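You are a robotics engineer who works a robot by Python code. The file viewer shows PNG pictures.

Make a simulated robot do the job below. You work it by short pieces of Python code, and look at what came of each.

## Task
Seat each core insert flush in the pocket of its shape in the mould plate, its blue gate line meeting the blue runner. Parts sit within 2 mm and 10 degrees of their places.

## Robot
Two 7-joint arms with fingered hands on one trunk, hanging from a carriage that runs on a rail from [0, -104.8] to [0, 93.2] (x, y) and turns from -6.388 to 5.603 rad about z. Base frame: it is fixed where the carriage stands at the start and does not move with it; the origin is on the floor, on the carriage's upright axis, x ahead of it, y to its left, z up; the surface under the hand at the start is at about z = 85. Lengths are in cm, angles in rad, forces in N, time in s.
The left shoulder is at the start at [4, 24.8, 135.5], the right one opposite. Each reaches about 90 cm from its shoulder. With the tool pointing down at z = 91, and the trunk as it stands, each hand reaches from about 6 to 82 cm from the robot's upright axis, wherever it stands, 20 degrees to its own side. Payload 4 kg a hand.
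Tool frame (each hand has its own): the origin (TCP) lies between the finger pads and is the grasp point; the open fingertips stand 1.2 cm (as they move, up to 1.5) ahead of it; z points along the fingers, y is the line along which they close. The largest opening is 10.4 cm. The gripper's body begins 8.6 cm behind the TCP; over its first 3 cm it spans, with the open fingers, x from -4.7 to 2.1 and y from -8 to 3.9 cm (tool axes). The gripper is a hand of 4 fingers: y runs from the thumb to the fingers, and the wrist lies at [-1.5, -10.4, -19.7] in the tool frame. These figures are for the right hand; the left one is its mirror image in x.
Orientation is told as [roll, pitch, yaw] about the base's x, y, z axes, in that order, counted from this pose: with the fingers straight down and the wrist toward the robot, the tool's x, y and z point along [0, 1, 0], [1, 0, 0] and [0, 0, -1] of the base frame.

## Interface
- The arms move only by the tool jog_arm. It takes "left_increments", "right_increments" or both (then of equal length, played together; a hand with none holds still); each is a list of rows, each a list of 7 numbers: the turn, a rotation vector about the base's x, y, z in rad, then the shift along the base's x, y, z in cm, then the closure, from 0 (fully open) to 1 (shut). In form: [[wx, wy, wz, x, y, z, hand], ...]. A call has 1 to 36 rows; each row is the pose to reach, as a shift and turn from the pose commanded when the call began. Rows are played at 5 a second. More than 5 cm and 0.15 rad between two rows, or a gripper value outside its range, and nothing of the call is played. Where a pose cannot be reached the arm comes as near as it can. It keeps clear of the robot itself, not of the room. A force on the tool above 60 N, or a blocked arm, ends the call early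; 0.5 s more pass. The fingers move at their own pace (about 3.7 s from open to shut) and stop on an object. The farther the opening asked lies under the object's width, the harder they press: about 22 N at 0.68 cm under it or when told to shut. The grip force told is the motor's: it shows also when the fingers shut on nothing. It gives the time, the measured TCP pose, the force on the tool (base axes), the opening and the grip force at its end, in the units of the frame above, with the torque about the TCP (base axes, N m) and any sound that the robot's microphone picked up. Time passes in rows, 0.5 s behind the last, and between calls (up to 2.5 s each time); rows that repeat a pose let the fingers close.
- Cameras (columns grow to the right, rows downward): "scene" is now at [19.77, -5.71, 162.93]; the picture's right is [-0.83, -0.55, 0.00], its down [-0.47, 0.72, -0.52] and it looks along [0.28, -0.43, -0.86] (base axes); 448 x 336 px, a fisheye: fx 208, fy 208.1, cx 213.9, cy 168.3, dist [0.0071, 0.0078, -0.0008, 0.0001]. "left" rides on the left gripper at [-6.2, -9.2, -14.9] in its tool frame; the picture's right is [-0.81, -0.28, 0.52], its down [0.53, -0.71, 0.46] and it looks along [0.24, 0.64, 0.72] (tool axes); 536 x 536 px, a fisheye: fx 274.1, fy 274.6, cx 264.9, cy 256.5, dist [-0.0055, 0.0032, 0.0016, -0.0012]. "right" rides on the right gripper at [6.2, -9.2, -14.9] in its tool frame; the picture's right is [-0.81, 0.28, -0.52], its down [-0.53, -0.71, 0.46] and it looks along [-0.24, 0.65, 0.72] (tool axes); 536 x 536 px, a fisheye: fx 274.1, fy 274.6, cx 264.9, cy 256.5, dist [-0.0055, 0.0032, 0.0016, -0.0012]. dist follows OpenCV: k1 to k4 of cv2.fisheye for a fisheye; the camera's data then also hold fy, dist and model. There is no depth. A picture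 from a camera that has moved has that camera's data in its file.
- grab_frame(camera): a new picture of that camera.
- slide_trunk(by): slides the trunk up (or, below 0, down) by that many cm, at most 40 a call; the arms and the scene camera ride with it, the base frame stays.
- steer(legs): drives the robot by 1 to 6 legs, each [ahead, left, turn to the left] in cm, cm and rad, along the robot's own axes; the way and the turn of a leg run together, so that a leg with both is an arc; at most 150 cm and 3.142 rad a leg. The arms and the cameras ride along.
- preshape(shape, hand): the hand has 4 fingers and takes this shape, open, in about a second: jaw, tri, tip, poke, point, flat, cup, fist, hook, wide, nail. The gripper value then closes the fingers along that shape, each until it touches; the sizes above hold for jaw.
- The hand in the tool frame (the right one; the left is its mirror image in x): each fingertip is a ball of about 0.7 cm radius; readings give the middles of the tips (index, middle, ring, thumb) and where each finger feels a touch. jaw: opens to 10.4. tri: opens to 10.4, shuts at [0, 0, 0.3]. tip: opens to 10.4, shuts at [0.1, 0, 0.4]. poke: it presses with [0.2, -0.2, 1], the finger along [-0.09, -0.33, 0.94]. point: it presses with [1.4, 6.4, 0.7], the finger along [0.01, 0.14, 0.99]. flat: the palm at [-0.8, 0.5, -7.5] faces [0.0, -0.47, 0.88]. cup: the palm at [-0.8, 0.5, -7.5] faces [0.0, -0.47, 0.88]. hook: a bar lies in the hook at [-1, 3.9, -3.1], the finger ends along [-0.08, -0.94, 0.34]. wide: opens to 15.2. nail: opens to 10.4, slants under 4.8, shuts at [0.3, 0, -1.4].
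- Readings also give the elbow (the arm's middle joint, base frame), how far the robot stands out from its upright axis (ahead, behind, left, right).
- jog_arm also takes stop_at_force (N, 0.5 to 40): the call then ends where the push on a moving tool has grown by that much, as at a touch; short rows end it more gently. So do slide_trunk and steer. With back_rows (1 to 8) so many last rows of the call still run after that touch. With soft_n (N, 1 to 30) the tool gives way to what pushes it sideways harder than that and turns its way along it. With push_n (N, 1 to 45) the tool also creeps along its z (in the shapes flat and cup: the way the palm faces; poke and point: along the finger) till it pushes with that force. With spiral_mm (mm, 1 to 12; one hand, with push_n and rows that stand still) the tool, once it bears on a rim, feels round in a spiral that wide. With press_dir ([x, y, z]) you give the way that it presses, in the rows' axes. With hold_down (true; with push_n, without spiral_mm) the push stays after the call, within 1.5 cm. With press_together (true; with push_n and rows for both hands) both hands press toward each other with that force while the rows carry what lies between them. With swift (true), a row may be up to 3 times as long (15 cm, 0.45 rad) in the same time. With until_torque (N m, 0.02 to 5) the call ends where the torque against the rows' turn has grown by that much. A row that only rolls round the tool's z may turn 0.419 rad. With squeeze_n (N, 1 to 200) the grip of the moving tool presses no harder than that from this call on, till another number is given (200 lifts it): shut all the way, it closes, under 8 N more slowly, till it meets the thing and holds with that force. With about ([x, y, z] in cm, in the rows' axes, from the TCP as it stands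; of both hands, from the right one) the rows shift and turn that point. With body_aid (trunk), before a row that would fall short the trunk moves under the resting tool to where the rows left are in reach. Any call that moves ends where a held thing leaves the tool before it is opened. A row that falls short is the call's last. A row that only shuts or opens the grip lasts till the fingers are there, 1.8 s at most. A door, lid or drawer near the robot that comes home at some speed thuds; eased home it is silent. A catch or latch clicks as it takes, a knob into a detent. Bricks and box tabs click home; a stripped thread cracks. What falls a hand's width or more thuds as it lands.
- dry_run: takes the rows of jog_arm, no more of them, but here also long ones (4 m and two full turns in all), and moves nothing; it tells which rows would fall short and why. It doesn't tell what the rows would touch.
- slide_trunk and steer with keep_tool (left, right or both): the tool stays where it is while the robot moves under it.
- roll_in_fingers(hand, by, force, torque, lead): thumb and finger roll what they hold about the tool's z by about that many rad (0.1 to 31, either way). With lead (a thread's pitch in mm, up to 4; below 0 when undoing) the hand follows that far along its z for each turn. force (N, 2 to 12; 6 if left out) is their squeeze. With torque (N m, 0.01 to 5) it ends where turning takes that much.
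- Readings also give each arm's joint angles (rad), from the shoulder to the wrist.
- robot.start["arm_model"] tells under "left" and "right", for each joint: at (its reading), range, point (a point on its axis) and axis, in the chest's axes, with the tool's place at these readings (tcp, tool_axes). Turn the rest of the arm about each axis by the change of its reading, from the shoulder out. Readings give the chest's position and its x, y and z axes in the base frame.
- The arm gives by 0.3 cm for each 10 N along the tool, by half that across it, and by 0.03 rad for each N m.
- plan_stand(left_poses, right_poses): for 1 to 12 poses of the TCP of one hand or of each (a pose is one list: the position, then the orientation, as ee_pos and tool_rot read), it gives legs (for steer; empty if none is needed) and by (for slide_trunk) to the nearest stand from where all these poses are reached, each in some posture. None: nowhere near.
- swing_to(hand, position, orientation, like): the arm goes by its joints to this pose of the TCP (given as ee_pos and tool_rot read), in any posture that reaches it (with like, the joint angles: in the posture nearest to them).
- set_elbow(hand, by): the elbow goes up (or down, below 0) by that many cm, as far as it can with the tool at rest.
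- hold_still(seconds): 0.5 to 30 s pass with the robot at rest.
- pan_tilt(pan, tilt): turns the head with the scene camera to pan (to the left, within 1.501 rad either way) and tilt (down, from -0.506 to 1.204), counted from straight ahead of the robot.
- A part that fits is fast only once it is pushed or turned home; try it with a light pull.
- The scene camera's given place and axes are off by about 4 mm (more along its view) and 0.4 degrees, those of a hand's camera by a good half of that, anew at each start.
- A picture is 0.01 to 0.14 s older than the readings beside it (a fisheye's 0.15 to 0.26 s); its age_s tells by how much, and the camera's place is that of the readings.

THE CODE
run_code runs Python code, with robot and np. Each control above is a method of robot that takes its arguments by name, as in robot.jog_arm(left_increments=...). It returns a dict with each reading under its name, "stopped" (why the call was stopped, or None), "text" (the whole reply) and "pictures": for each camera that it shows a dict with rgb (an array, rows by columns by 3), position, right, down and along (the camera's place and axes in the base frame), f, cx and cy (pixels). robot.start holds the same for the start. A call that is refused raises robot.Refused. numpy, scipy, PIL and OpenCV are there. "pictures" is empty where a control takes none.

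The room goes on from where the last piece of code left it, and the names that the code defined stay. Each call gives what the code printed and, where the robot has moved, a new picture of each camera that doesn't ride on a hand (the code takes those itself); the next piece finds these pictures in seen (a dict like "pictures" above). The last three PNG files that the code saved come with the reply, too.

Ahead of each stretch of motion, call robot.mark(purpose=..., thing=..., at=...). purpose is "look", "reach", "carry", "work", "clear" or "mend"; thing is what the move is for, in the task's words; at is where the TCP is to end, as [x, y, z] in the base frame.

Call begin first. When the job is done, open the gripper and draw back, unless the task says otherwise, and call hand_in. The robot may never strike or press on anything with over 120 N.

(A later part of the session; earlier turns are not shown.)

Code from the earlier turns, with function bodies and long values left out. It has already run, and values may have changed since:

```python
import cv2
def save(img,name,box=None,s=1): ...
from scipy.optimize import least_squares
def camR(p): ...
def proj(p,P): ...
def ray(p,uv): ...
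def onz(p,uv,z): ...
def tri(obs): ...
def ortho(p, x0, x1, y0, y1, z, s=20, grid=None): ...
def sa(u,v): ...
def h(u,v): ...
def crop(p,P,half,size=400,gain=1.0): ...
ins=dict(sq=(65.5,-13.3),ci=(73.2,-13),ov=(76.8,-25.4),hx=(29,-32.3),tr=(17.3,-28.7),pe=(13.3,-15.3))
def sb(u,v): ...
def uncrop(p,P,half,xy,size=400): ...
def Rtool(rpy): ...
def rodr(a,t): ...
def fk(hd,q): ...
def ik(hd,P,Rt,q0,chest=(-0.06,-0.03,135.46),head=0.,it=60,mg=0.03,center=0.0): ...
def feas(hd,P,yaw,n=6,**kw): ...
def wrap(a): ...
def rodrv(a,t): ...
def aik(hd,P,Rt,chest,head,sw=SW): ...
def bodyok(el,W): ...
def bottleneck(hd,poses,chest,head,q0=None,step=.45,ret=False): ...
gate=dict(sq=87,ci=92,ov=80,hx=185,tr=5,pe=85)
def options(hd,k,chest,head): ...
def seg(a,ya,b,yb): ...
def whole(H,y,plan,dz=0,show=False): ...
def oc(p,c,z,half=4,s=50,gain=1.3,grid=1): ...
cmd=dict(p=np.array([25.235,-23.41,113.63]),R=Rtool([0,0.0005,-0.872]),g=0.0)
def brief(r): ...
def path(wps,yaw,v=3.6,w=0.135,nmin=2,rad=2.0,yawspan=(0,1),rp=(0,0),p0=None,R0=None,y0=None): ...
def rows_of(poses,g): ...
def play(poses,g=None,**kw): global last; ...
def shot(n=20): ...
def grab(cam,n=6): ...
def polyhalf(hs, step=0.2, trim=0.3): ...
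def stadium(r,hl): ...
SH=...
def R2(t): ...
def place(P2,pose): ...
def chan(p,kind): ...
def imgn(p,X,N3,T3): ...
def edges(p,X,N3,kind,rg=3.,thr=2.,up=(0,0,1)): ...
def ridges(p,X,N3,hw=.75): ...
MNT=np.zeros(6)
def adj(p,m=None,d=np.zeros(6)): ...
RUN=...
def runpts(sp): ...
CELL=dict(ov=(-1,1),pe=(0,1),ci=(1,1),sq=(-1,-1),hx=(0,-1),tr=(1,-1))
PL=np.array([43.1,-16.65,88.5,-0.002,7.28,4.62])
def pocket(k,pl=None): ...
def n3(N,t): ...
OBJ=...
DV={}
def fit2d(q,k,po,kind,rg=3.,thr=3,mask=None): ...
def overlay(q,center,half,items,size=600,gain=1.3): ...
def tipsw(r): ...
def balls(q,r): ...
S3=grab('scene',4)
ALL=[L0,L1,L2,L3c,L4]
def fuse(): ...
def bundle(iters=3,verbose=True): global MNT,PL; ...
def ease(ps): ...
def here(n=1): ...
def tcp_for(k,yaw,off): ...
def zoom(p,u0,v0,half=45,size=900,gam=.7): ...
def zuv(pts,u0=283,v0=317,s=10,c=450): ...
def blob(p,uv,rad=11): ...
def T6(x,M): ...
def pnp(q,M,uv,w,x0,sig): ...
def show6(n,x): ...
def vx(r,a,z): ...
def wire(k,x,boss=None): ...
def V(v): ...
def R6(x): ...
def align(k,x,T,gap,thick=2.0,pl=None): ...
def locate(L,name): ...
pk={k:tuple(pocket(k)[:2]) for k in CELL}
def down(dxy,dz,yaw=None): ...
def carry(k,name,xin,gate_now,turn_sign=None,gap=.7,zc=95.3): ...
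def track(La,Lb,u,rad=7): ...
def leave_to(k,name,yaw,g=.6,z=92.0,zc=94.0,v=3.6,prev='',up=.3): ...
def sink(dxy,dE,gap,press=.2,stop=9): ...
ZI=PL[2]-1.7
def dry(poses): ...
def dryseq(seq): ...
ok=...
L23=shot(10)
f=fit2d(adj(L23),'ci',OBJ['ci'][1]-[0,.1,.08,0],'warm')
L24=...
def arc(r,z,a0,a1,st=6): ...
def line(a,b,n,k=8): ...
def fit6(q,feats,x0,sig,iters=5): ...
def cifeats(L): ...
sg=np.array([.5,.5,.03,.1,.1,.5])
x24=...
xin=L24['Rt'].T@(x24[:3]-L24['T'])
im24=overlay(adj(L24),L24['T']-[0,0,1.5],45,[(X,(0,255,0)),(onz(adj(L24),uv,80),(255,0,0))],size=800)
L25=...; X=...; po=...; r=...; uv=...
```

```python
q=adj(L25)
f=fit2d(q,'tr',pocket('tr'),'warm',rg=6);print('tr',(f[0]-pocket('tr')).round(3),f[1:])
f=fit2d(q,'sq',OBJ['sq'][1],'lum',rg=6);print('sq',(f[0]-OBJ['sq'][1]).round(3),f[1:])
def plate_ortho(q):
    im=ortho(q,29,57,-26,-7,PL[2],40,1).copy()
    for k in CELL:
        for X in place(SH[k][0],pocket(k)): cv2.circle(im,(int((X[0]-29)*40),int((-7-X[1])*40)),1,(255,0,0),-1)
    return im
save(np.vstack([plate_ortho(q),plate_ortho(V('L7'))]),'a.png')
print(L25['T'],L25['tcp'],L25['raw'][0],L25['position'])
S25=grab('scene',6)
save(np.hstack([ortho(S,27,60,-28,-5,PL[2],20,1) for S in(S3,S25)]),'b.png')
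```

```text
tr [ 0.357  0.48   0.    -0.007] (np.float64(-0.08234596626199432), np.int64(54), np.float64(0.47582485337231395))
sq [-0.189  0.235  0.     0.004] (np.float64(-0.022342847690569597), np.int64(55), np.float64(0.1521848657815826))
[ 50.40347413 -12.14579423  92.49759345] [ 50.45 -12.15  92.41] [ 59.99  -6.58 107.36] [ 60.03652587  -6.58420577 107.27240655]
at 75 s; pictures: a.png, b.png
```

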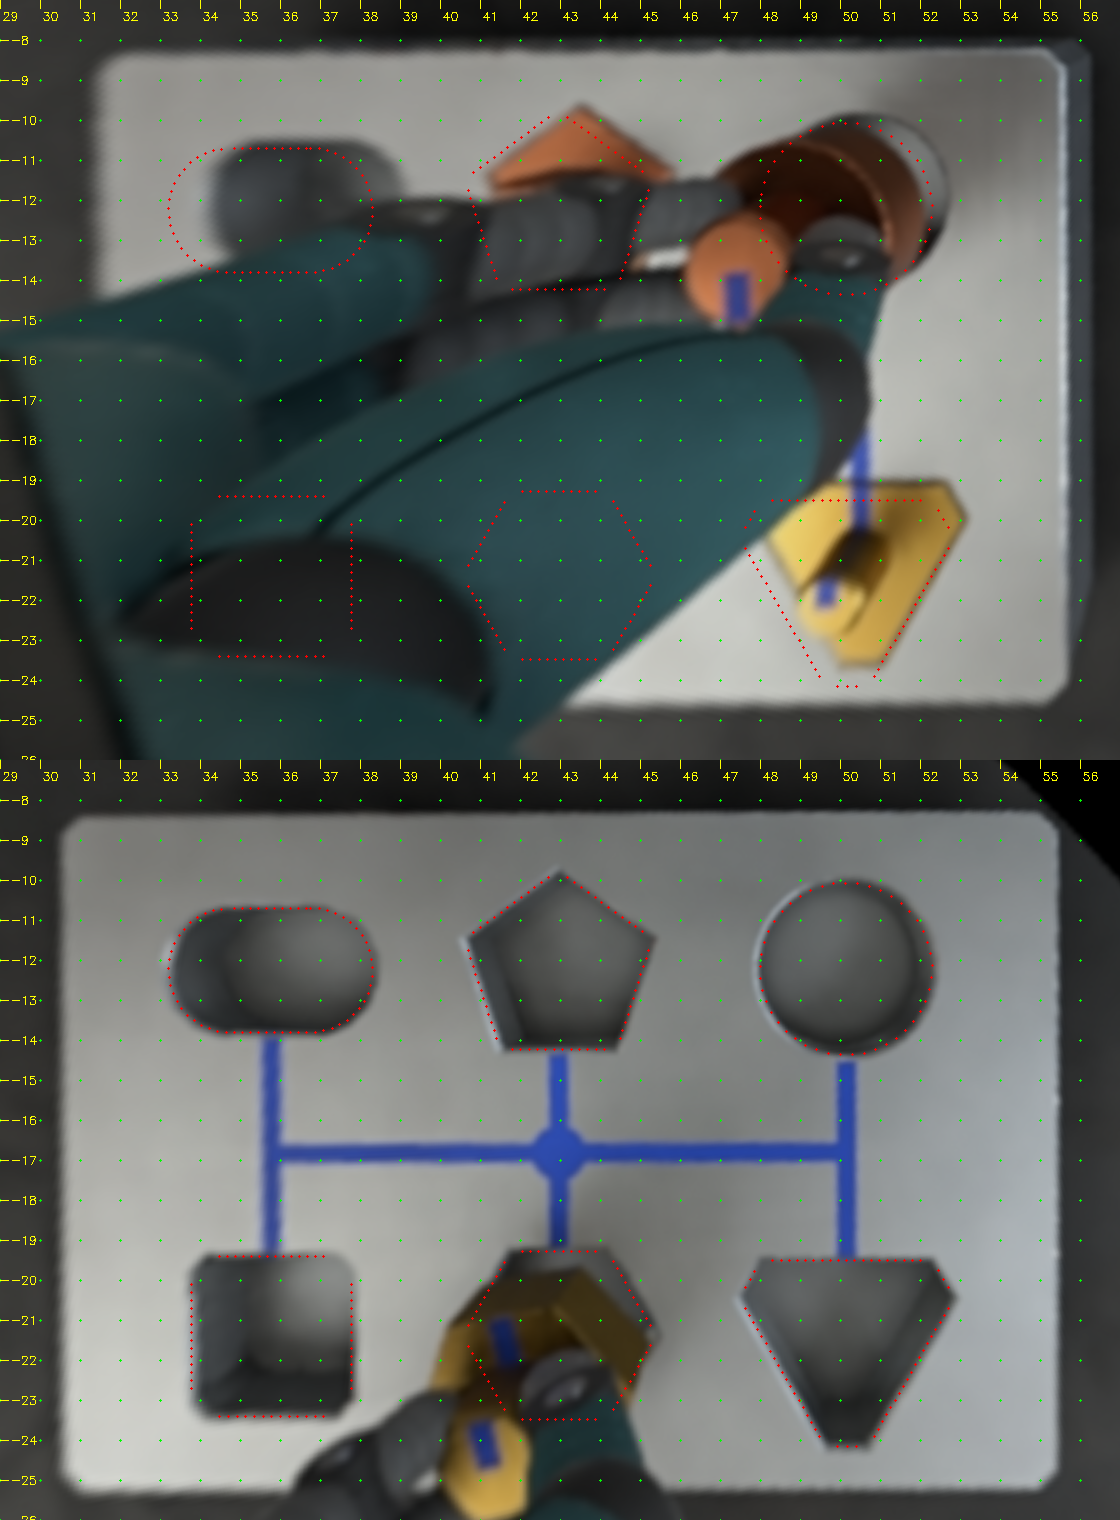

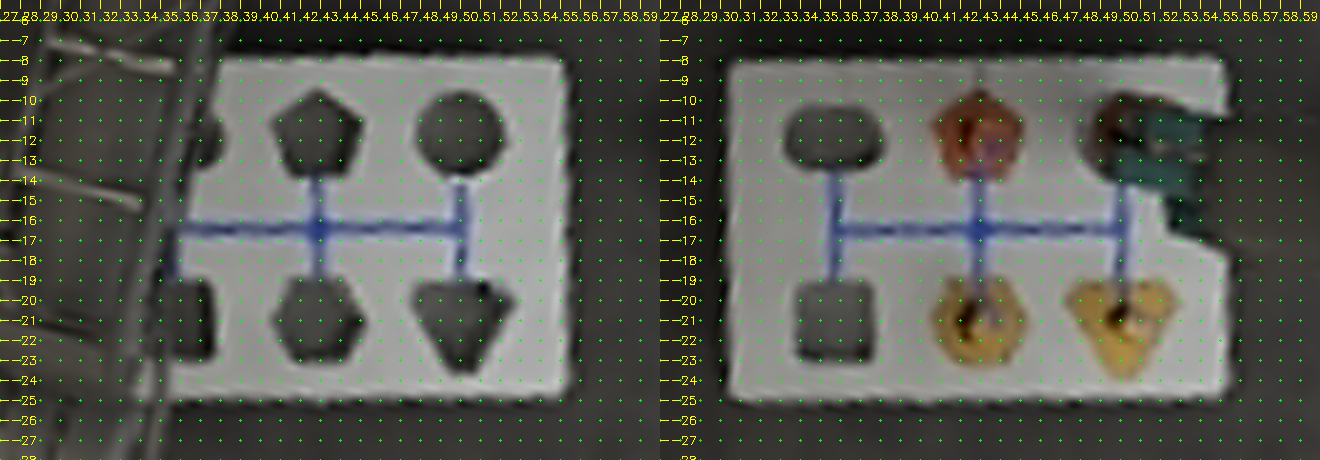

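```python
OUT=polyhalf([(0,12.45),(90,8.45),(180,12.45),(270,8.45)],step=.5,trim=1.2)
def locate2(L,name,seated,loose=(),dz0=0,sxy=.2):
    d=np.array([0,0,dz0,0,0,0.])
    for it in range(5):
        q=adj(L,MNT,d);obs=[]
        X=place(runpts(PL[4]),PL);uv,n,ok=ridges(q,X,n3(RUN[:,3:],PL[3]));obs.append((X[ok],uv[ok],n[ok],3.))
        for P,N,po,kind in[(OUT[0],OUT[1],PL,'lum')]+[(SH[k][0],SH[k][1],pocket(k),'warm') for k in seated]+[(SH[k][0],SH[k][1],OBJ[k][1],'lum') for k in loose]:
            X=place(P+N*.02,po);uv,n,ok=edges(q,X,n3(N,po[3]),kind,rg=4 if it<2 else 2,thr=6);obs.append((X[ok],uv[ok],n[ok],1.))
        res=lambda d:[((proj(adj(L,MNT,d),X)-uv)*n).sum(1) for X,uv,n,w in obs]
        f=lambda d:np.r_[np.concatenate([np.sign(e)*.5*np.sqrt(np.log1p((e/.5)**2))*o[3] for e,o in zip(res(d),obs)]),d/np.array([sxy,sxy,.6,.002,.002,.005])]
        d=least_squares(f,d).x
    print('view',name,d.round(3),[(len(e),round(float(np.median(np.abs(e))),2)) for e in res(d) if len(e)]);DV[name]=d;return adj(L,MNT,d),L['T']+d[:3]
q25,T25=locate2(L25,'L25',('tr','pe'),('sq',),.6)
print('rim',fit2d(q25,'ci',pocket('ci'),'dark'))
pred=T25+L25['Rt']@xin
x25,uv,X=fit6(q25,cifeats(L25),np.r_[pred,0,0,-1.5],sg);show6('L25',x25)
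print('T25',T25,'pred',pred,'bottom',T6(x25,np.array([[0,0,-2]])),'pocket',po)
save(overlay(q25,T25-[0,0,1.5],50,[(X,(0,255,0)),(place(SH['ci'][0],po),(255,255,0))],size=800),'a.png')
```

```text
view L25 [-0.03   0.008  0.665 -0.001 -0.001 -0.001] [(114, 0.2), (55, 0.4), (32, 0.3), (55, 0.3)]
rim (array([ 50.26551986, -12.14266184,  88.77085581,  -1.56860599]), np.float64(0.11259452086511954), np.int64(33), np.float64(0.7803874657317668))
   residuals [(8, 0.28, 0.17), (8, 0.34, 0.05), (3, -0.04, 0.08), (4, -0.35, 0.31), (20, 0.11, 0.26), (8, -0.36, 0.2)]
L25 [ 50.21 -12.2   91.96] tilt x,y, yaw ° [ -0.   -2.7 -84.2]
T25 [ 50.37354965 -12.13774367  93.1630823 ] pred [ 50.17114394 -12.21264693  91.96907322] bottom [[ 50.30146546 -12.20249505  89.96400217]] pocket [ 50.15187898 -12.2261965   88.77085581  -1.56860599]
at 75 s; pictures: a.png
```

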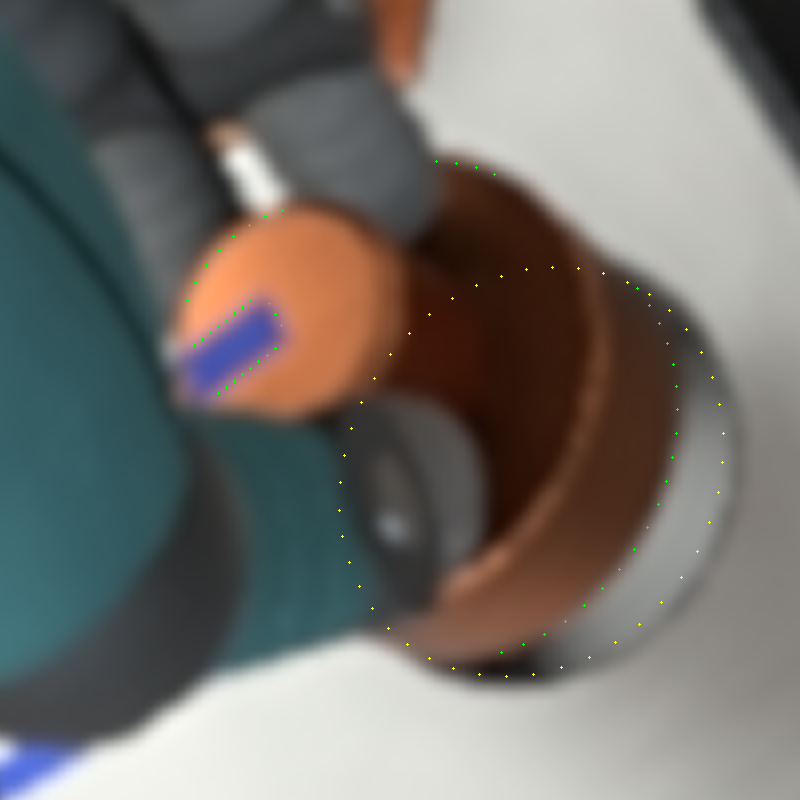

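```python
x=x25.copy();x[4]=np.radians(-2.3)
P,E=align('ci',x,T25,.7)
P0,E0=here()[0]
robot.mark(purpose='work',thing='round core insert into its pocket',at=[50.35,-12.15,89.8])
r=sink(P[:2]-P0[:2]+[.02,0],E-E0,.75)
L26=shot(10);ALL.append(L26);fuse();q26,T26=locate2(L26,'L26',('tr','pe'),('sq',))
x26,uv,X=fit6(q26,lambda x:[f for i,f in enumerate(cifeats(L26)(x)) if i!=4],np.r_[T26+L26['Rt']@xin,0,0,-1.57],np.array([.5,.5,.03,.01,.01,.5]));show6('L26',x26)
save(zoom(L26,283,317,55),'a.png')
```

```text
shift [-0.   -0.05 -0.5 ] to [ 50.31 -12.11  92.03] [   0.1   -2.3 -189.2]
t 77.5 stop: None | pos [50.52, -12.19, 89.81] rot [0.003, -0.04, 2.977] yaw°170.6 F [-0.2, 0.7, 2.7] M [-0.01, -0.03, -0.01] w 1.74 gf 13.6
   tips [[-0.95, 1.45, 0.43], [0.92, 1.52, 0.28], [2.66, -0.39, -6.63], [-0.19, -1.36, 0.2]] q [0.883, 0.38, -0.888, 0.826, 1.436, -1.775, -2.142] el [45.32, 15.26, 117.39] chest [-0.04, 14.96, 135.45]
    left_touch : [[-0.68, 1.17, 0.36], [0.73, 1.09, 0.26], None, [-0.07, -0.9, 0.25]]
    left joints allow a turn about the tool's z of : [1.047, -4.538]
   cmd [ 50.33 -12.11  89.58] err [ 0.19 -0.08  0.23]
view L26 [-0.136  0.047  0.1   -0.    -0.     0.001] [(5, 0.03), (123, 0.3), (58, 0.1), (11, 0.29), (40, 0.32)]
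   residuals [(8, 0.37, 0.14), (8, 0.45, 0.05), (3, 0.13, 0.12), (4, -0.95, 0.19), (8, -0.21, 0.15)]
L26 [ 50.06 -12.23  88.69] tilt x,y, yaw ° [  0.2  -0.3 -90.2]
at 78 s; pictures: scene, a.png
```

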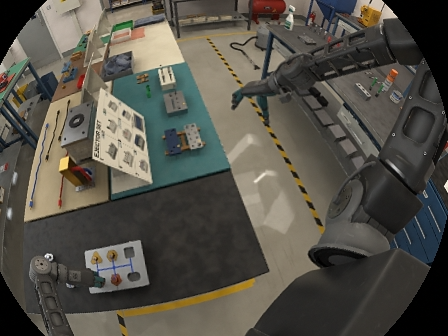

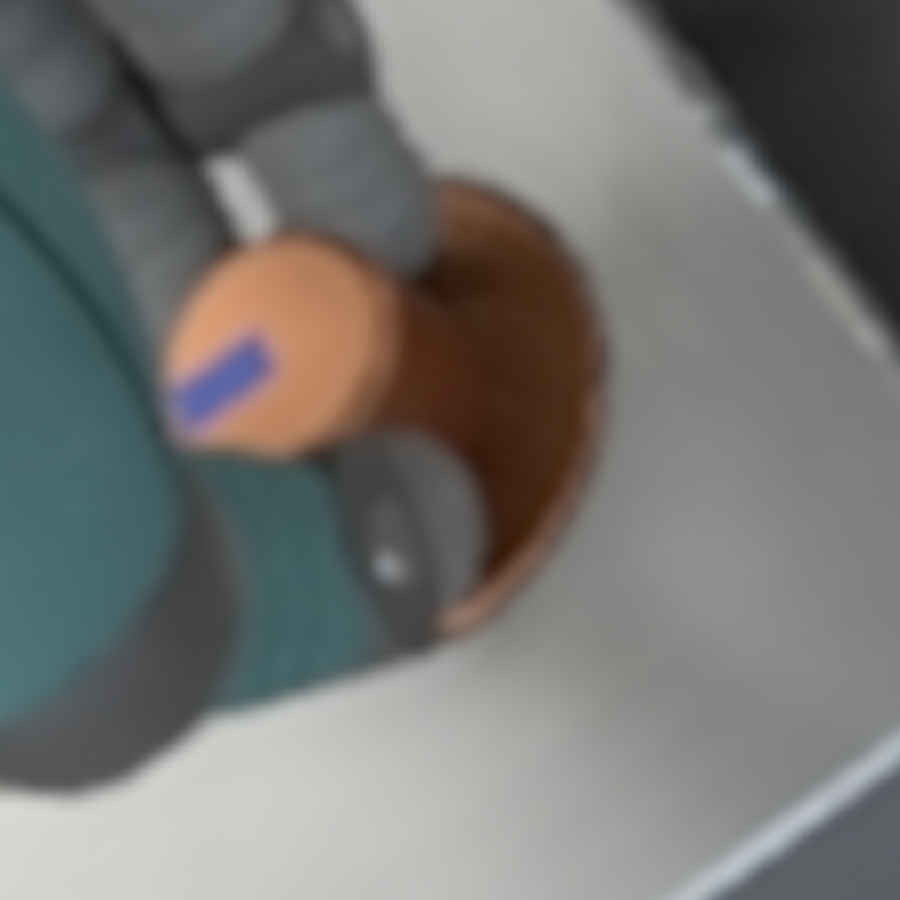

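```python
OBJ['sq'][1][:2]=[65.55,-13.6]
r=leave_to('sq','square core insert',-96.3,g=.57,prev='round core insert',up=.42)
L27=shot(12);ALL.append(L27);fuse()
q27,T27=locate2(L27,'L27',('tr','pe','hx','ci'))
f=fit2d(q27,'sq',OBJ['sq'][1],'lum');print(f,np.degrees(f[0][3]),T27,L27['T'])
save(L27['rgb'],'a.png',None,1.5);save(plate_ortho(q27),'b.png')
```

```text
t 78.6 stop: None | pos [50.3, -12.18, 90.06] rot [0.003, -0.04, 2.977] yaw°170.6 F [0.7, -0.4, -0.5] M [-0.01, 0.0, 0.0] w 4.25 gf 0.1
   tips [[-0.92, 2.92, 0.41], [0.9, 2.93, 0.36], [2.49, -0.69, -5.8], [0.02, -2.95, 0.31]] q [0.883, 0.384, -0.885, 0.833, 1.438, -1.778, -2.136] el [45.24, 15.15, 117.4] chest [-0.03, 14.96, 135.45]
    left joints allow a turn about the tool's z of : [1.047, -4.363]
   cmd [ 50.33 -12.11  90.  ] err [-0.03 -0.07  0.06]
t 82.0 stop: None | pos [65.65, -13.64, 92.01] rot [0.0, 0.001, -1.682] yaw°-96.4 F [0.0, -0.3, -0.1] M [0.0, 0.02, 0.02] w 4.36 gf 0.0
   tips [[-0.92, 2.92, 0.41], [0.9, 2.93, 0.36], [2.5, -0.75, -5.58], [0.02, -2.95, 0.31]] q [0.693, 0.646, -0.628, 1.084, 1.309, -1.016, -0.822] el [47.71, 24.85, 116.12] chest [-0.03, 14.96, 135.42]
    left joints allow a turn about the tool's z of : [0.698, -2.793]
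   cmd [ 65.55 -13.6   92.  ] err [ 0.1  -0.04  0.01]
view L27 [-0.04  -0.069  0.067 -0.001 -0.001  0.   ] [(68, 0.02), (117, 0.2), (60, 0.3), (54, 0.3), (51, 0.2), (41, 0.4)]
(array([ 65.53146216, -13.63845212,  87.07085581,   1.46534583]), np.float64(0.037829044290657476), np.int64(47), np.float64(0.10969047229994006)) 83.95813159906267 [ 65.59578883 -13.67916618  92.02075823] [ 65.63547692 -13.61027399  91.95408179]
at 82 s; pictures: scene, a.png, b.png
```

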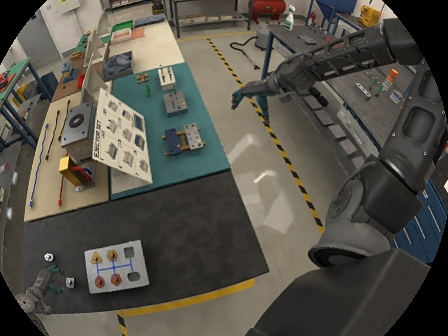

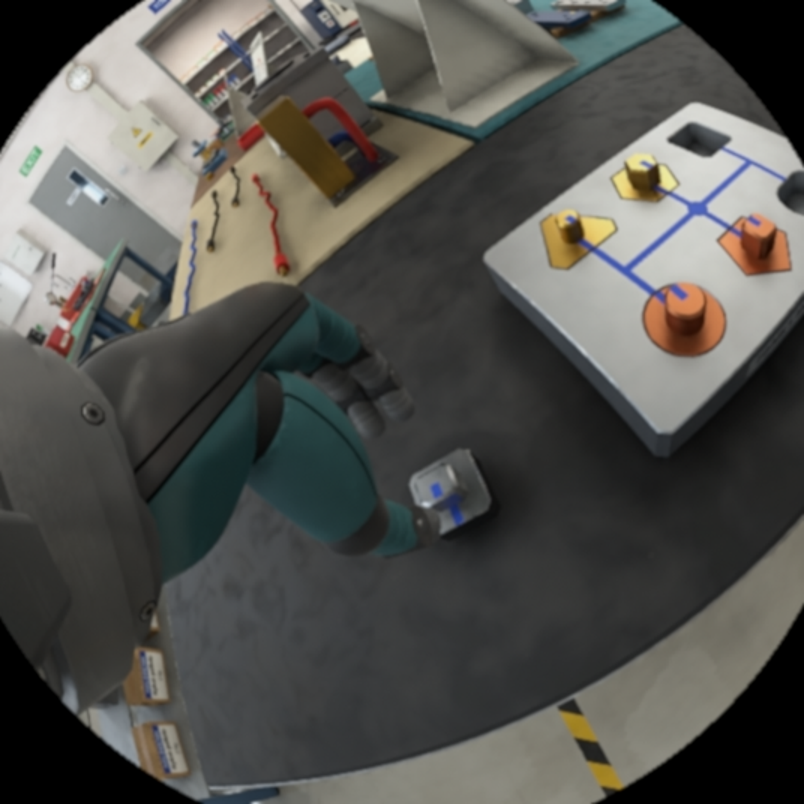

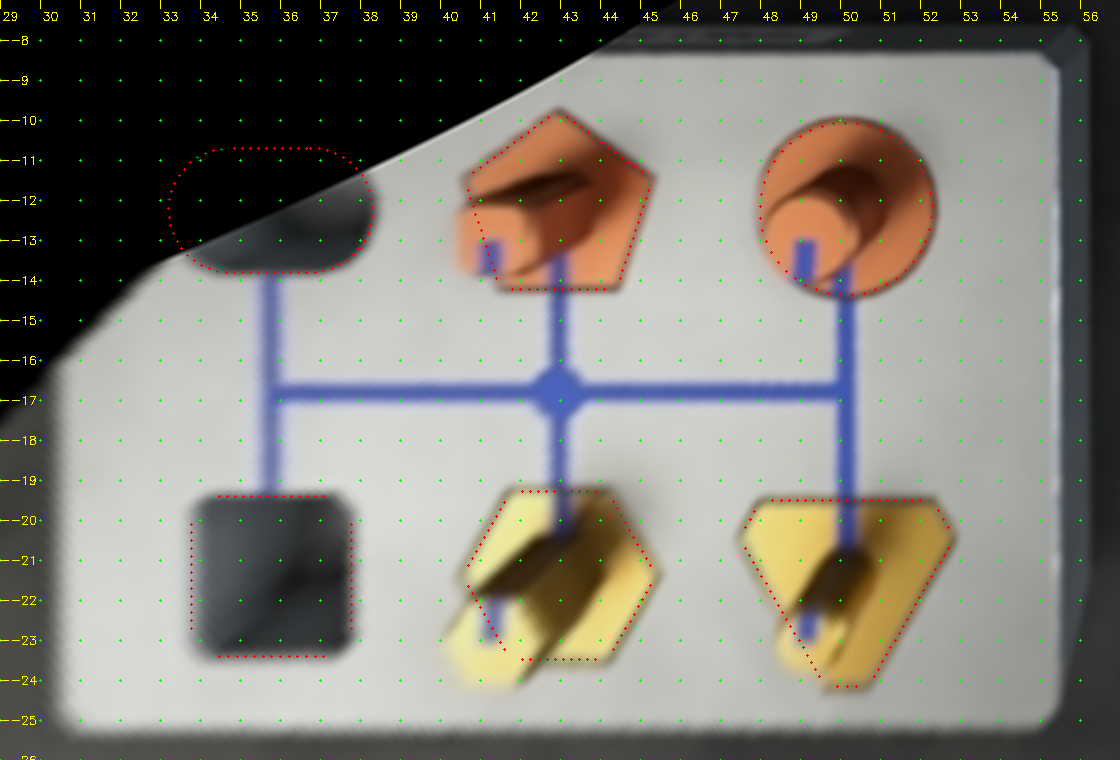

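```python
r=down([-.06,.08],-3.85)
L28=shot(10);ALL.append(L28);fuse();q28,T28=locate2(L28,'L28',('tr','pe','hx','ci'))
f=fit2d(q28,'sq',OBJ['sq'][1],'lum');print(f,T28)
if r['stopped'] is None and f[2]>15 and np.linalg.norm(f[0][:2]-T28[:2])<.3:
    r=play(here(3),[.85,1.0,1.0],squeeze_n=14)
    L29=shot(10);ALL.append(L29);fuse();q29,T29=locate2(L29,'L29',('tr','pe','hx','ci'))
    save(np.hstack([zoom(L28,283,317),zoom(L29,283,317)]),'a.png')
else: save(L28['rgb'],'a.png',None,2)
```

```text
t 83.9 stop: None | pos [65.67, -13.52, 88.04] rot [0.0, 0.001, -1.682] yaw°-96.4 F [-0.4, 1.1, 0.6] M [0.01, 0.01, 0.03] w 4.36 gf 0.0
   tips [[-0.92, 2.92, 0.41], [0.9, 2.93, 0.36], [2.5, -0.75, -5.58], [0.02, -2.95, 0.31]] q [0.679, 0.593, -0.627, 0.979, 1.318, -0.965, -0.911] el [46.8, 23.68, 115.3] chest [-0.04, 14.95, 135.42]
    left joints allow a turn about the tool's z of : [0.524, -2.618]
   cmd [ 65.49 -13.52  88.15] err [ 0.18  0.   -0.11]
view L28 [-0.101  0.075  0.321 -0.002 -0.    -0.   ] [(64, 0.02), (104, 0.2), (61, 0.3), (53, 0.2), (53, 0.2), (38, 0.45)]
(array([ 65.55821282, -13.6086816 ,  87.07085581,   1.50107674]), np.float64(0.036662780735988665), np.int64(48), np.float64(0.6489762279756597)) [ 65.54598281 -13.44947846  88.43122303]
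t 85.1 stop: None | pos [65.71, -13.49, 88.05] rot [0.0, 0.003, -1.682] yaw°-96.4 F [-0.5, 1.3, 2.3] M [0.11, 0.01, 0.05] w 2.16 gf 4.8
   tips [[-0.79, 1.54, 0.33], [0.89, 1.72, 0.27], [2.55, -0.63, -5.91], [-0.01, -1.57, 0.21]] q [0.679, 0.593, -0.628, 0.977, 1.318, -0.967, -0.909] el [46.8, 23.68, 115.3] chest [-0.02, 14.96, 135.43]
    left_mean force : [-0.05, 0.06, 1.79]
    left_touch : [[-0.77, 1.09, 0.49], None, None, [-0.1, -1.82, 1.19]]
    right_mean force : [0.0, -0.07, 0.04]
    left joints allow a turn about the tool's z of : [0.524, -2.618]
   cmd [ 65.49 -13.52  88.15] err [ 0.22  0.03 -0.1 ]
view L29 [-0.096  0.033  0.036 -0.003 -0.001 -0.   ] [(63, 0.04), (103, 0.19), (62, 0.3), (53, 0.28), (52, 0.2), (38, 0.43)]
at 85 s; pictures: scene, a.png
```

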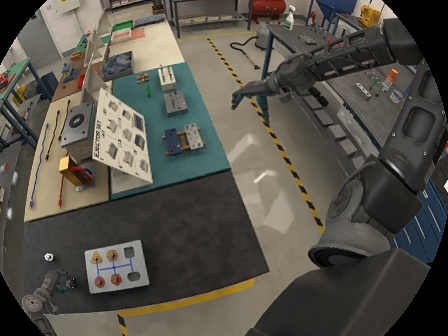

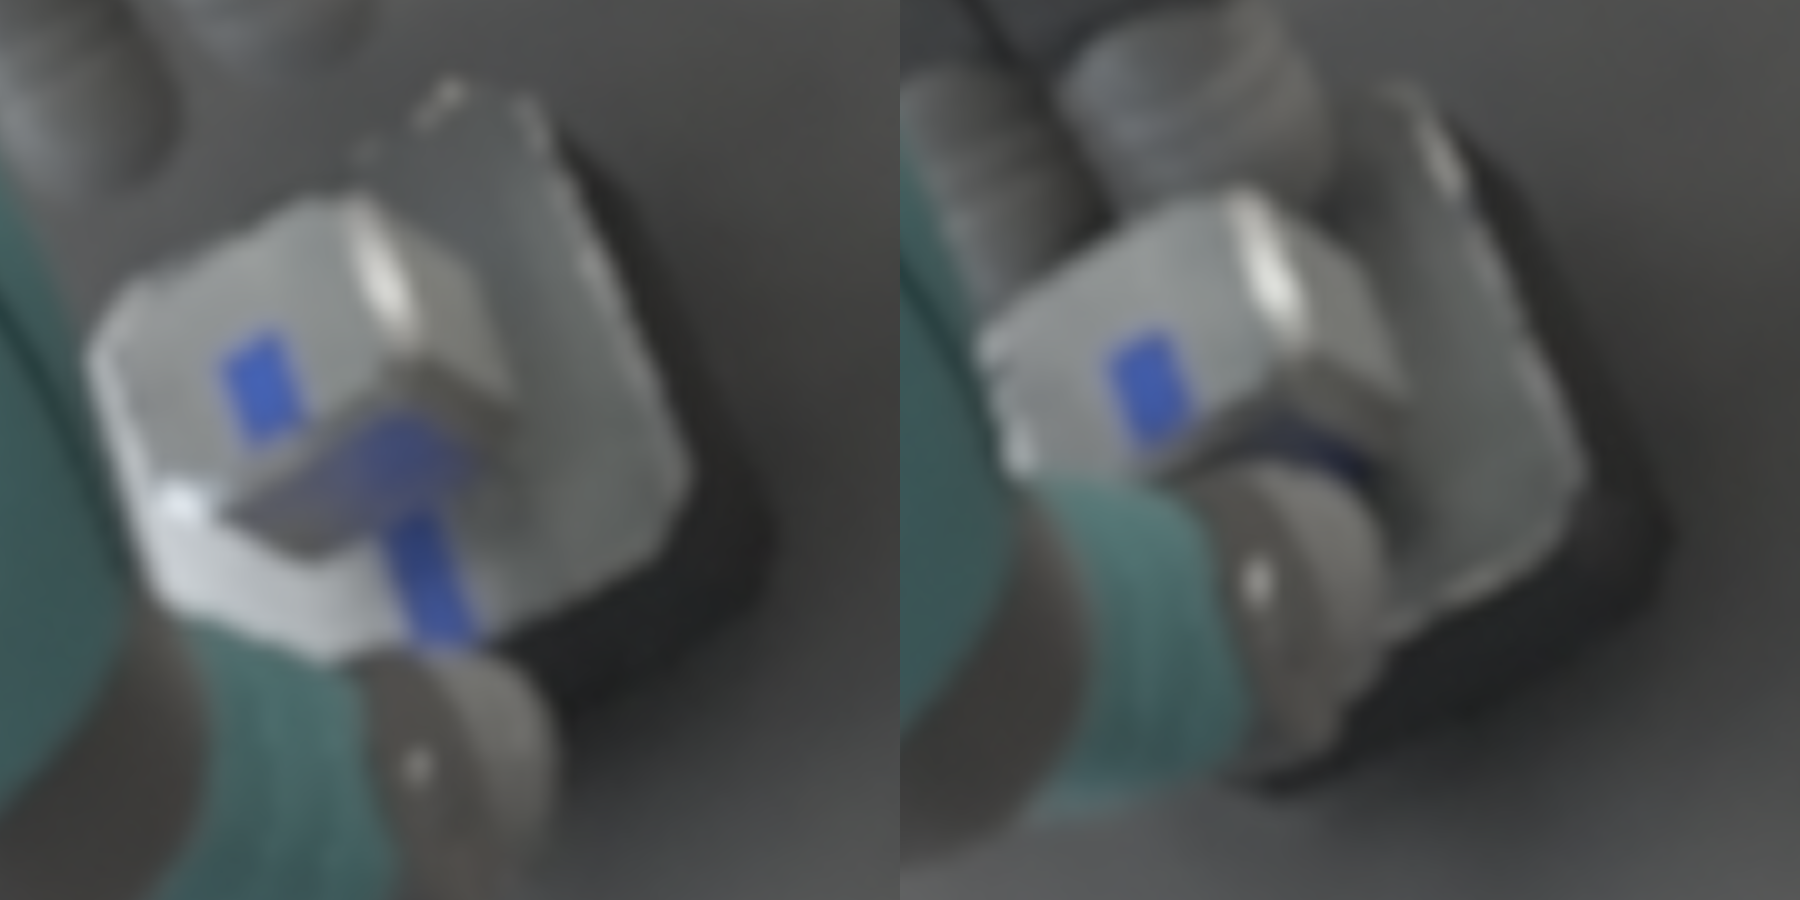

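```python
P0,E0=here()[0]
r=play([(P0+[-.03,0,.12],E0)]*3,1.0)
L29=shot(10);ALL.append(L29);fuse();q29,T29=locate2(L29,'L29',('tr','pe','hx','ci'))
save(zoom(L29,283,317),'a.png')
```

```text
t 86.2 stop: None | pos [65.64, -13.61, 88.26] rot [0.0, 0.001, -1.682] yaw°-96.4 F [0.1, -0.5, -1.4] M [0.02, 0.02, -0.02] w 1.87 gf 9.4
   tips [[-0.87, 1.37, 0.37], [0.96, 1.52, 0.33], [2.49, -0.57, -6.29], [0.07, -1.41, 0.13]] q [0.677, 0.595, -0.627, 0.984, 1.318, -0.965, -0.906] el [46.64, 23.86, 114.95] chest [-0.04, 14.96, 135.42]
    left_mean force : [-0.04, 0.54, -0.53]
    left_touch : [[-0.69, 1.01, 0.41], [0.96, 1.0, 0.32], None, [-0.02, -0.79, 0.23]]
    right_mean force : [-0.24, -0.25, -0.12]
    left joints allow a turn about the tool's z of : [0.524, -2.618]
   cmd [ 65.46 -13.52  88.27] err [ 0.18 -0.09 -0.01]
view L29 [-0.043  0.047 -0.042 -0.001 -0.     0.   ] [(63, 0.02), (104, 0.2), (62, 0.3), (53, 0.2), (53, 0.2), (38, 0.45)]
at 86 s; pictures: scene, a.png
```

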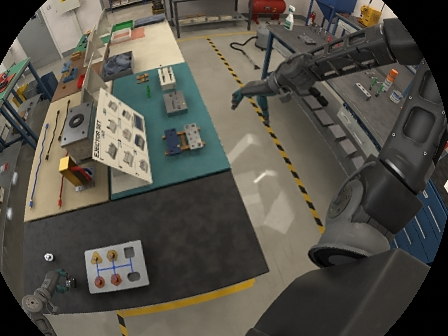

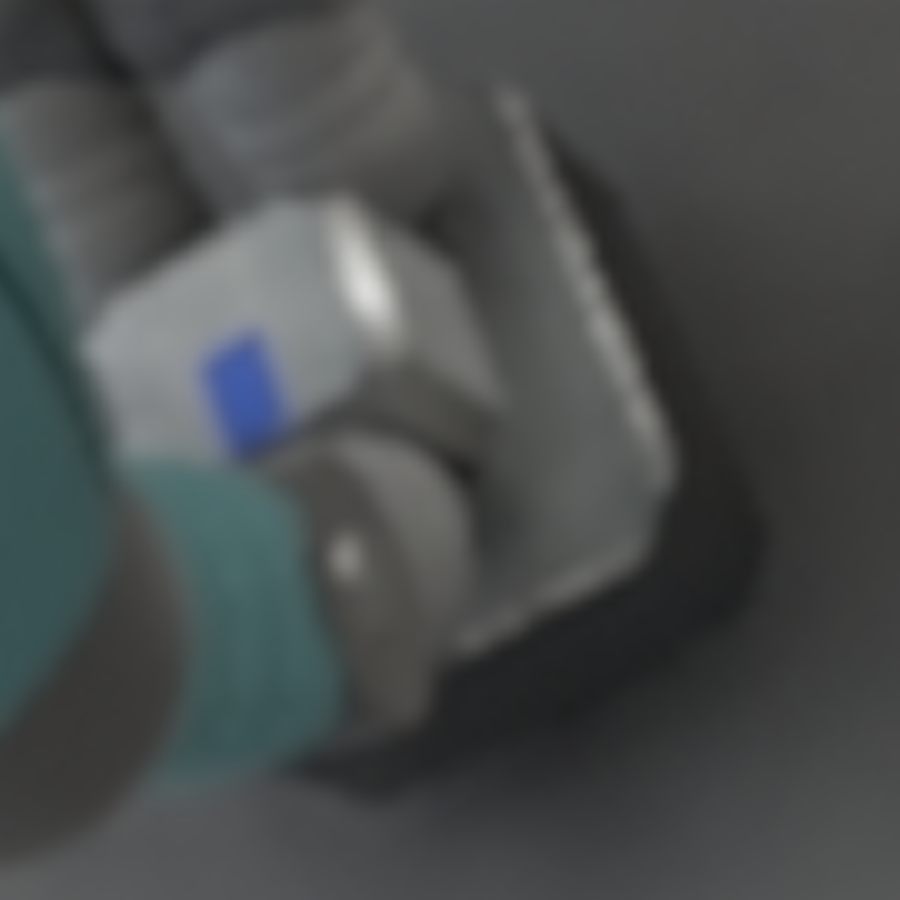

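```python
Ms=np.array([[2,1.6,-.06],[1.6,2,-.06],[-1.6,2,-.06],[2,1.6,-1.8],[1.6,2,-1.8],[-1.6,2,-1.8],[2,-1.6,-1.8],[.37,0,1.61]])
u29=zuv([(648,565),(682,470),(520,90),(745,610),(770,530),(615,190),(378,802),(243,395)]);u29[7]=blob(L29,u29[7],8)
ws=np.array([1.3,1.3,1.1,1,1.1,.7,1.2,4])
x29,e,sd=pnp(q29,Ms,u29,ws,np.r_[65.55,-13.6,ZI,0,0,1.46],np.array([.5,.5,.05,.2,.2,.5]));show6('L29',x29);print(e.round(1).tolist())
xin=L29['Rt'].T@(x29[:3]-T29);print('in tool',xin)
def soften(ps):
    (Pa,Ea),(Pb,Eb)=ps[-3],ps[-1];return ps[:-2]+[(Pb+.3*(Pa-Pb),Eb+.3*(Ea-Eb))]+ps[-2:]
ps=soften(carry('sq','square core insert',xin,x29[5],gap=.55))
P0,E0=here()[0];ps=[(P0+[0,0,.25],E0)]+ps
if abs(np.degrees(x29[5])-84)<6 and np.abs(xin[:2]).max()<.35 and dry(ps):
    r=play(ps)
    L30=shot(14);ALL.append(L30);fuse();q30,T30=locate2(L30,'L30',('tr','pe','hx','ci'))
    save(np.hstack([zoom(L29,283,317),zoom(L30,283,317)]),'a.png');save(L30['rgb'],'b.png',None,1.5)
```

```text
L29 [ 65.56 -13.57  87.09] tilt x,y, yaw ° [-0.1  1.1 83.2]
[[-0.5, -1.2], [-0.8, 0.3], [-0.1, 0.7], [0.0, -0.2], [0.3, 0.4], [0.7, -1.0], [-0.1, -0.1], [0.1, 0.1]]
in tool [0.06290034 0.12309417 1.12053825]
16 rows
every row is in reach
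t 90.1 stop: None | pos [35.47, -21.23, 92.55] rot [0.002, -0.004, -1.566] yaw°-89.7 F [-0.6, 0.2, -4.1] M [0.02, 0.02, 0.03] w 1.49 gf 13.9
   tips [[-0.75, 1.42, 0.47], [0.92, 1.43, 0.3], [2.44, -0.47, -6.52], [0.07, -1.41, 0.13]] q [0.473, 0.469, -0.867, 1.766, 0.538, -1.075, 0.197] el [41.27, 23.98, 109.54] chest [-0.04, 14.96, 135.44]
    left_touch : [[-0.69, 0.92, 0.32], [0.85, 0.94, 0.29], None, [0.01, -0.93, 0.33]]
    left joints allow a turn about the tool's z of : [3.142, -1.92]
   cmd [ 35.53 -21.27  92.51] err [-0.06  0.04  0.04]
view L30 [ 0.083 -0.031 -0.002 -0.001 -0.003  0.002] [(61, 0.03), (130, 0.2), (65, 0.2), (60, 0.4), (29, 0.2), (38, 0.35)]
at 90 s; pictures: scene, a.png, b.png
```

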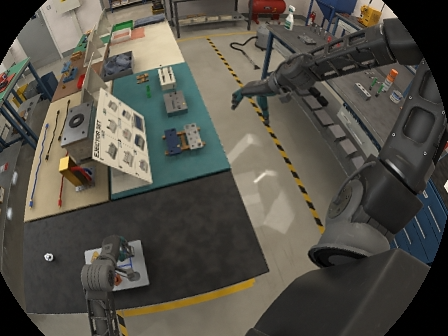

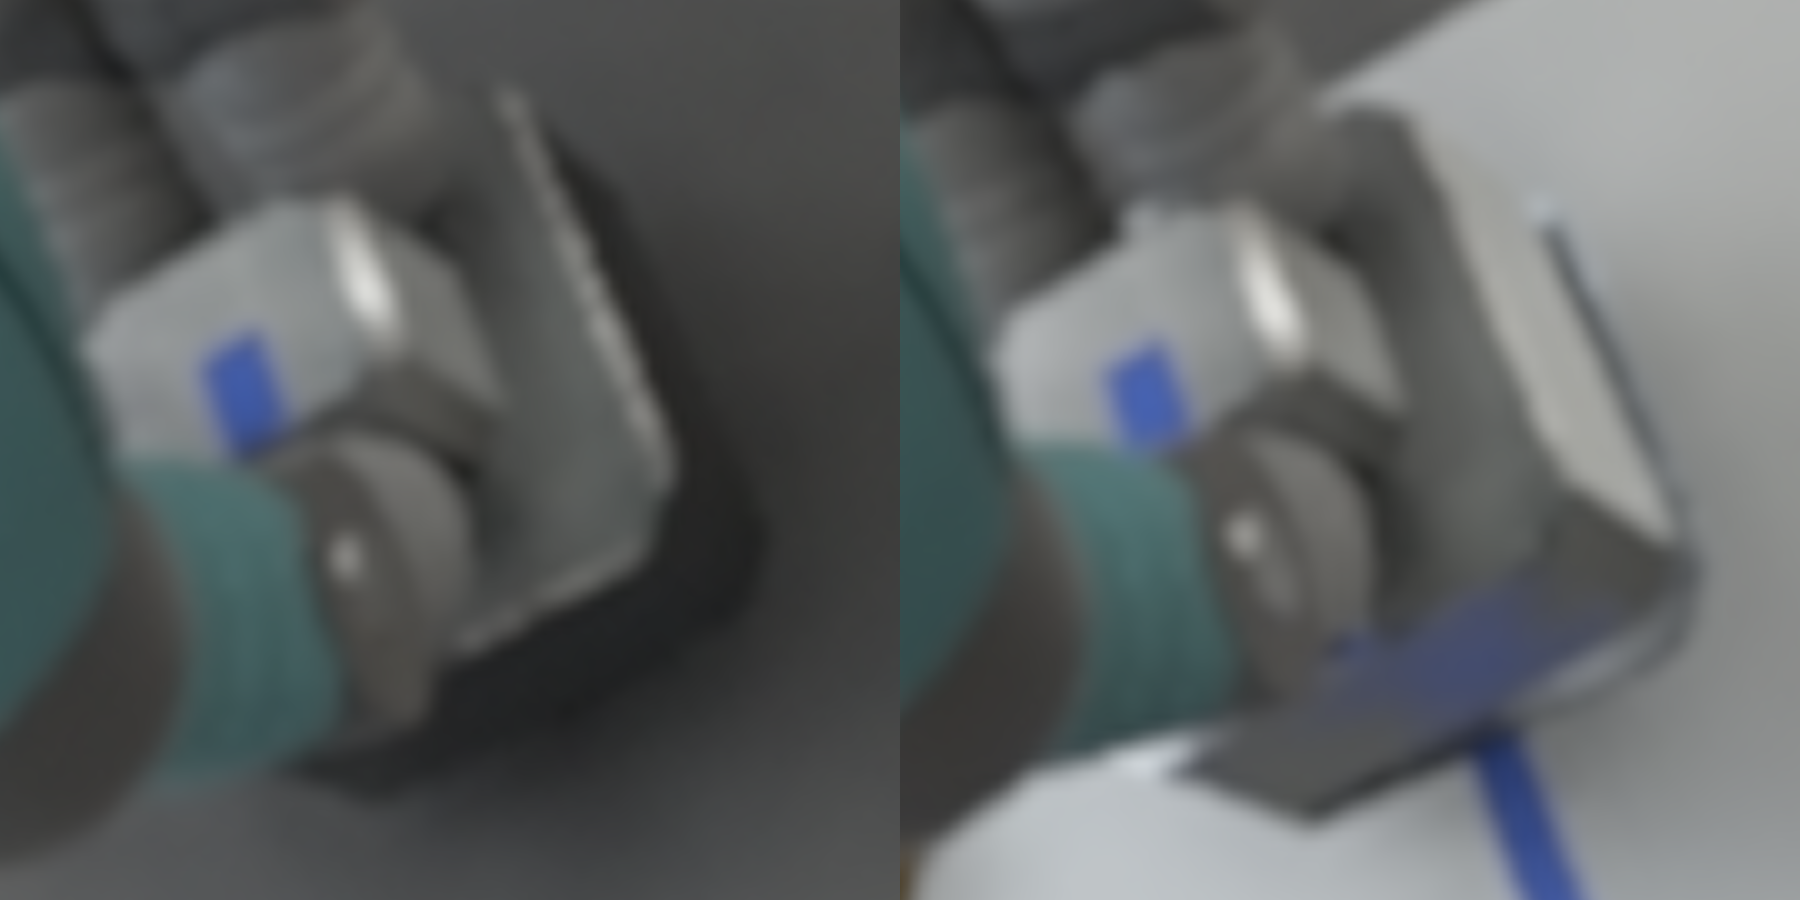

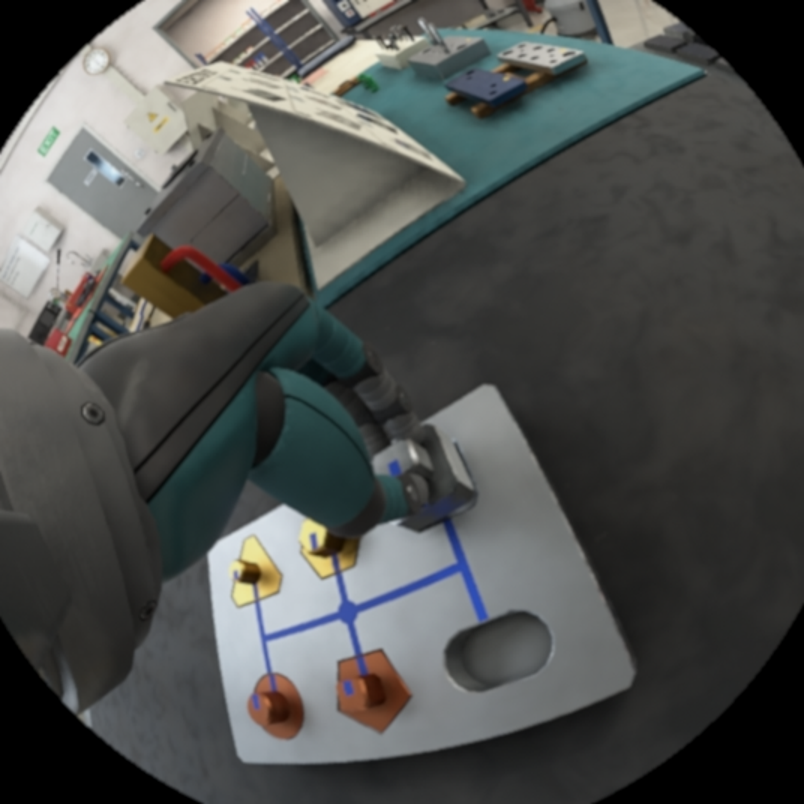

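```python
u30=zuv([(643,572),(674,479),(517,108),(750,618),(778,540),(622,205),(390,805),(245,398)]);u30[7]=blob(L30,u30[7],8)
pred=T30+L30['Rt']@xin
x30,e,sd=pnp(q30,Ms,u30,np.array([.6,1.2,1.2,1,1.3,.6,1.,4]),np.r_[pred,0,0,1.57],np.array([.5,.5,.05,.2,.2,.5]));show6('L30',x30);print(e.round(1).tolist(),pred)
po=pocket('sq');print('bottom',T6(x30,np.array([[0,0,-2]]))[0],'pocket',po)
f=fit2d(q30,'ov',pocket('ov'),'dark');print('ov pocket',(f[0]-pocket('ov')).round(3),f[1:])
save(np.hstack([overlay(q30,T30-[0,0,1.5],50,[(wire('sq',x30),(0,255,0)),(place(SH['sq'][0],po),(255,0,0))],size=900,gain=1.1)]),'a.png');save(plate_ortho(q30),'b.png')
P,E=align('sq',x30,T30,.6)
```

```text
L30 [ 35.73 -21.33  91.35] tilt x,y, yaw ° [ 0.4  1.2 90.6]
[[0.3, -1.3], [0.2, -0.0], [0.3, -0.2], [0.1, -0.2], [0.0, 0.1], [0.3, -1.5], [-0.7, 0.7], [-0.0, 0.0]] [ 35.6638702  -21.41143033  91.36203321]
bottom [ 35.68672357 -21.31215565  89.35101197] pocket [ 35.78811978 -21.40767992  88.77085581   1.57298666]
ov pocket [-0.014  0.     0.    -0.014] (np.float64(0.02626027507937817), np.int64(65), np.float64(0.3152620213111093))
shift [ 0.04 -0.07  0.02] to [ 35.57 -21.34  92.53] [  1.2  -0.4 -89.9]
at 90 s; pictures: a.png, b.png
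```

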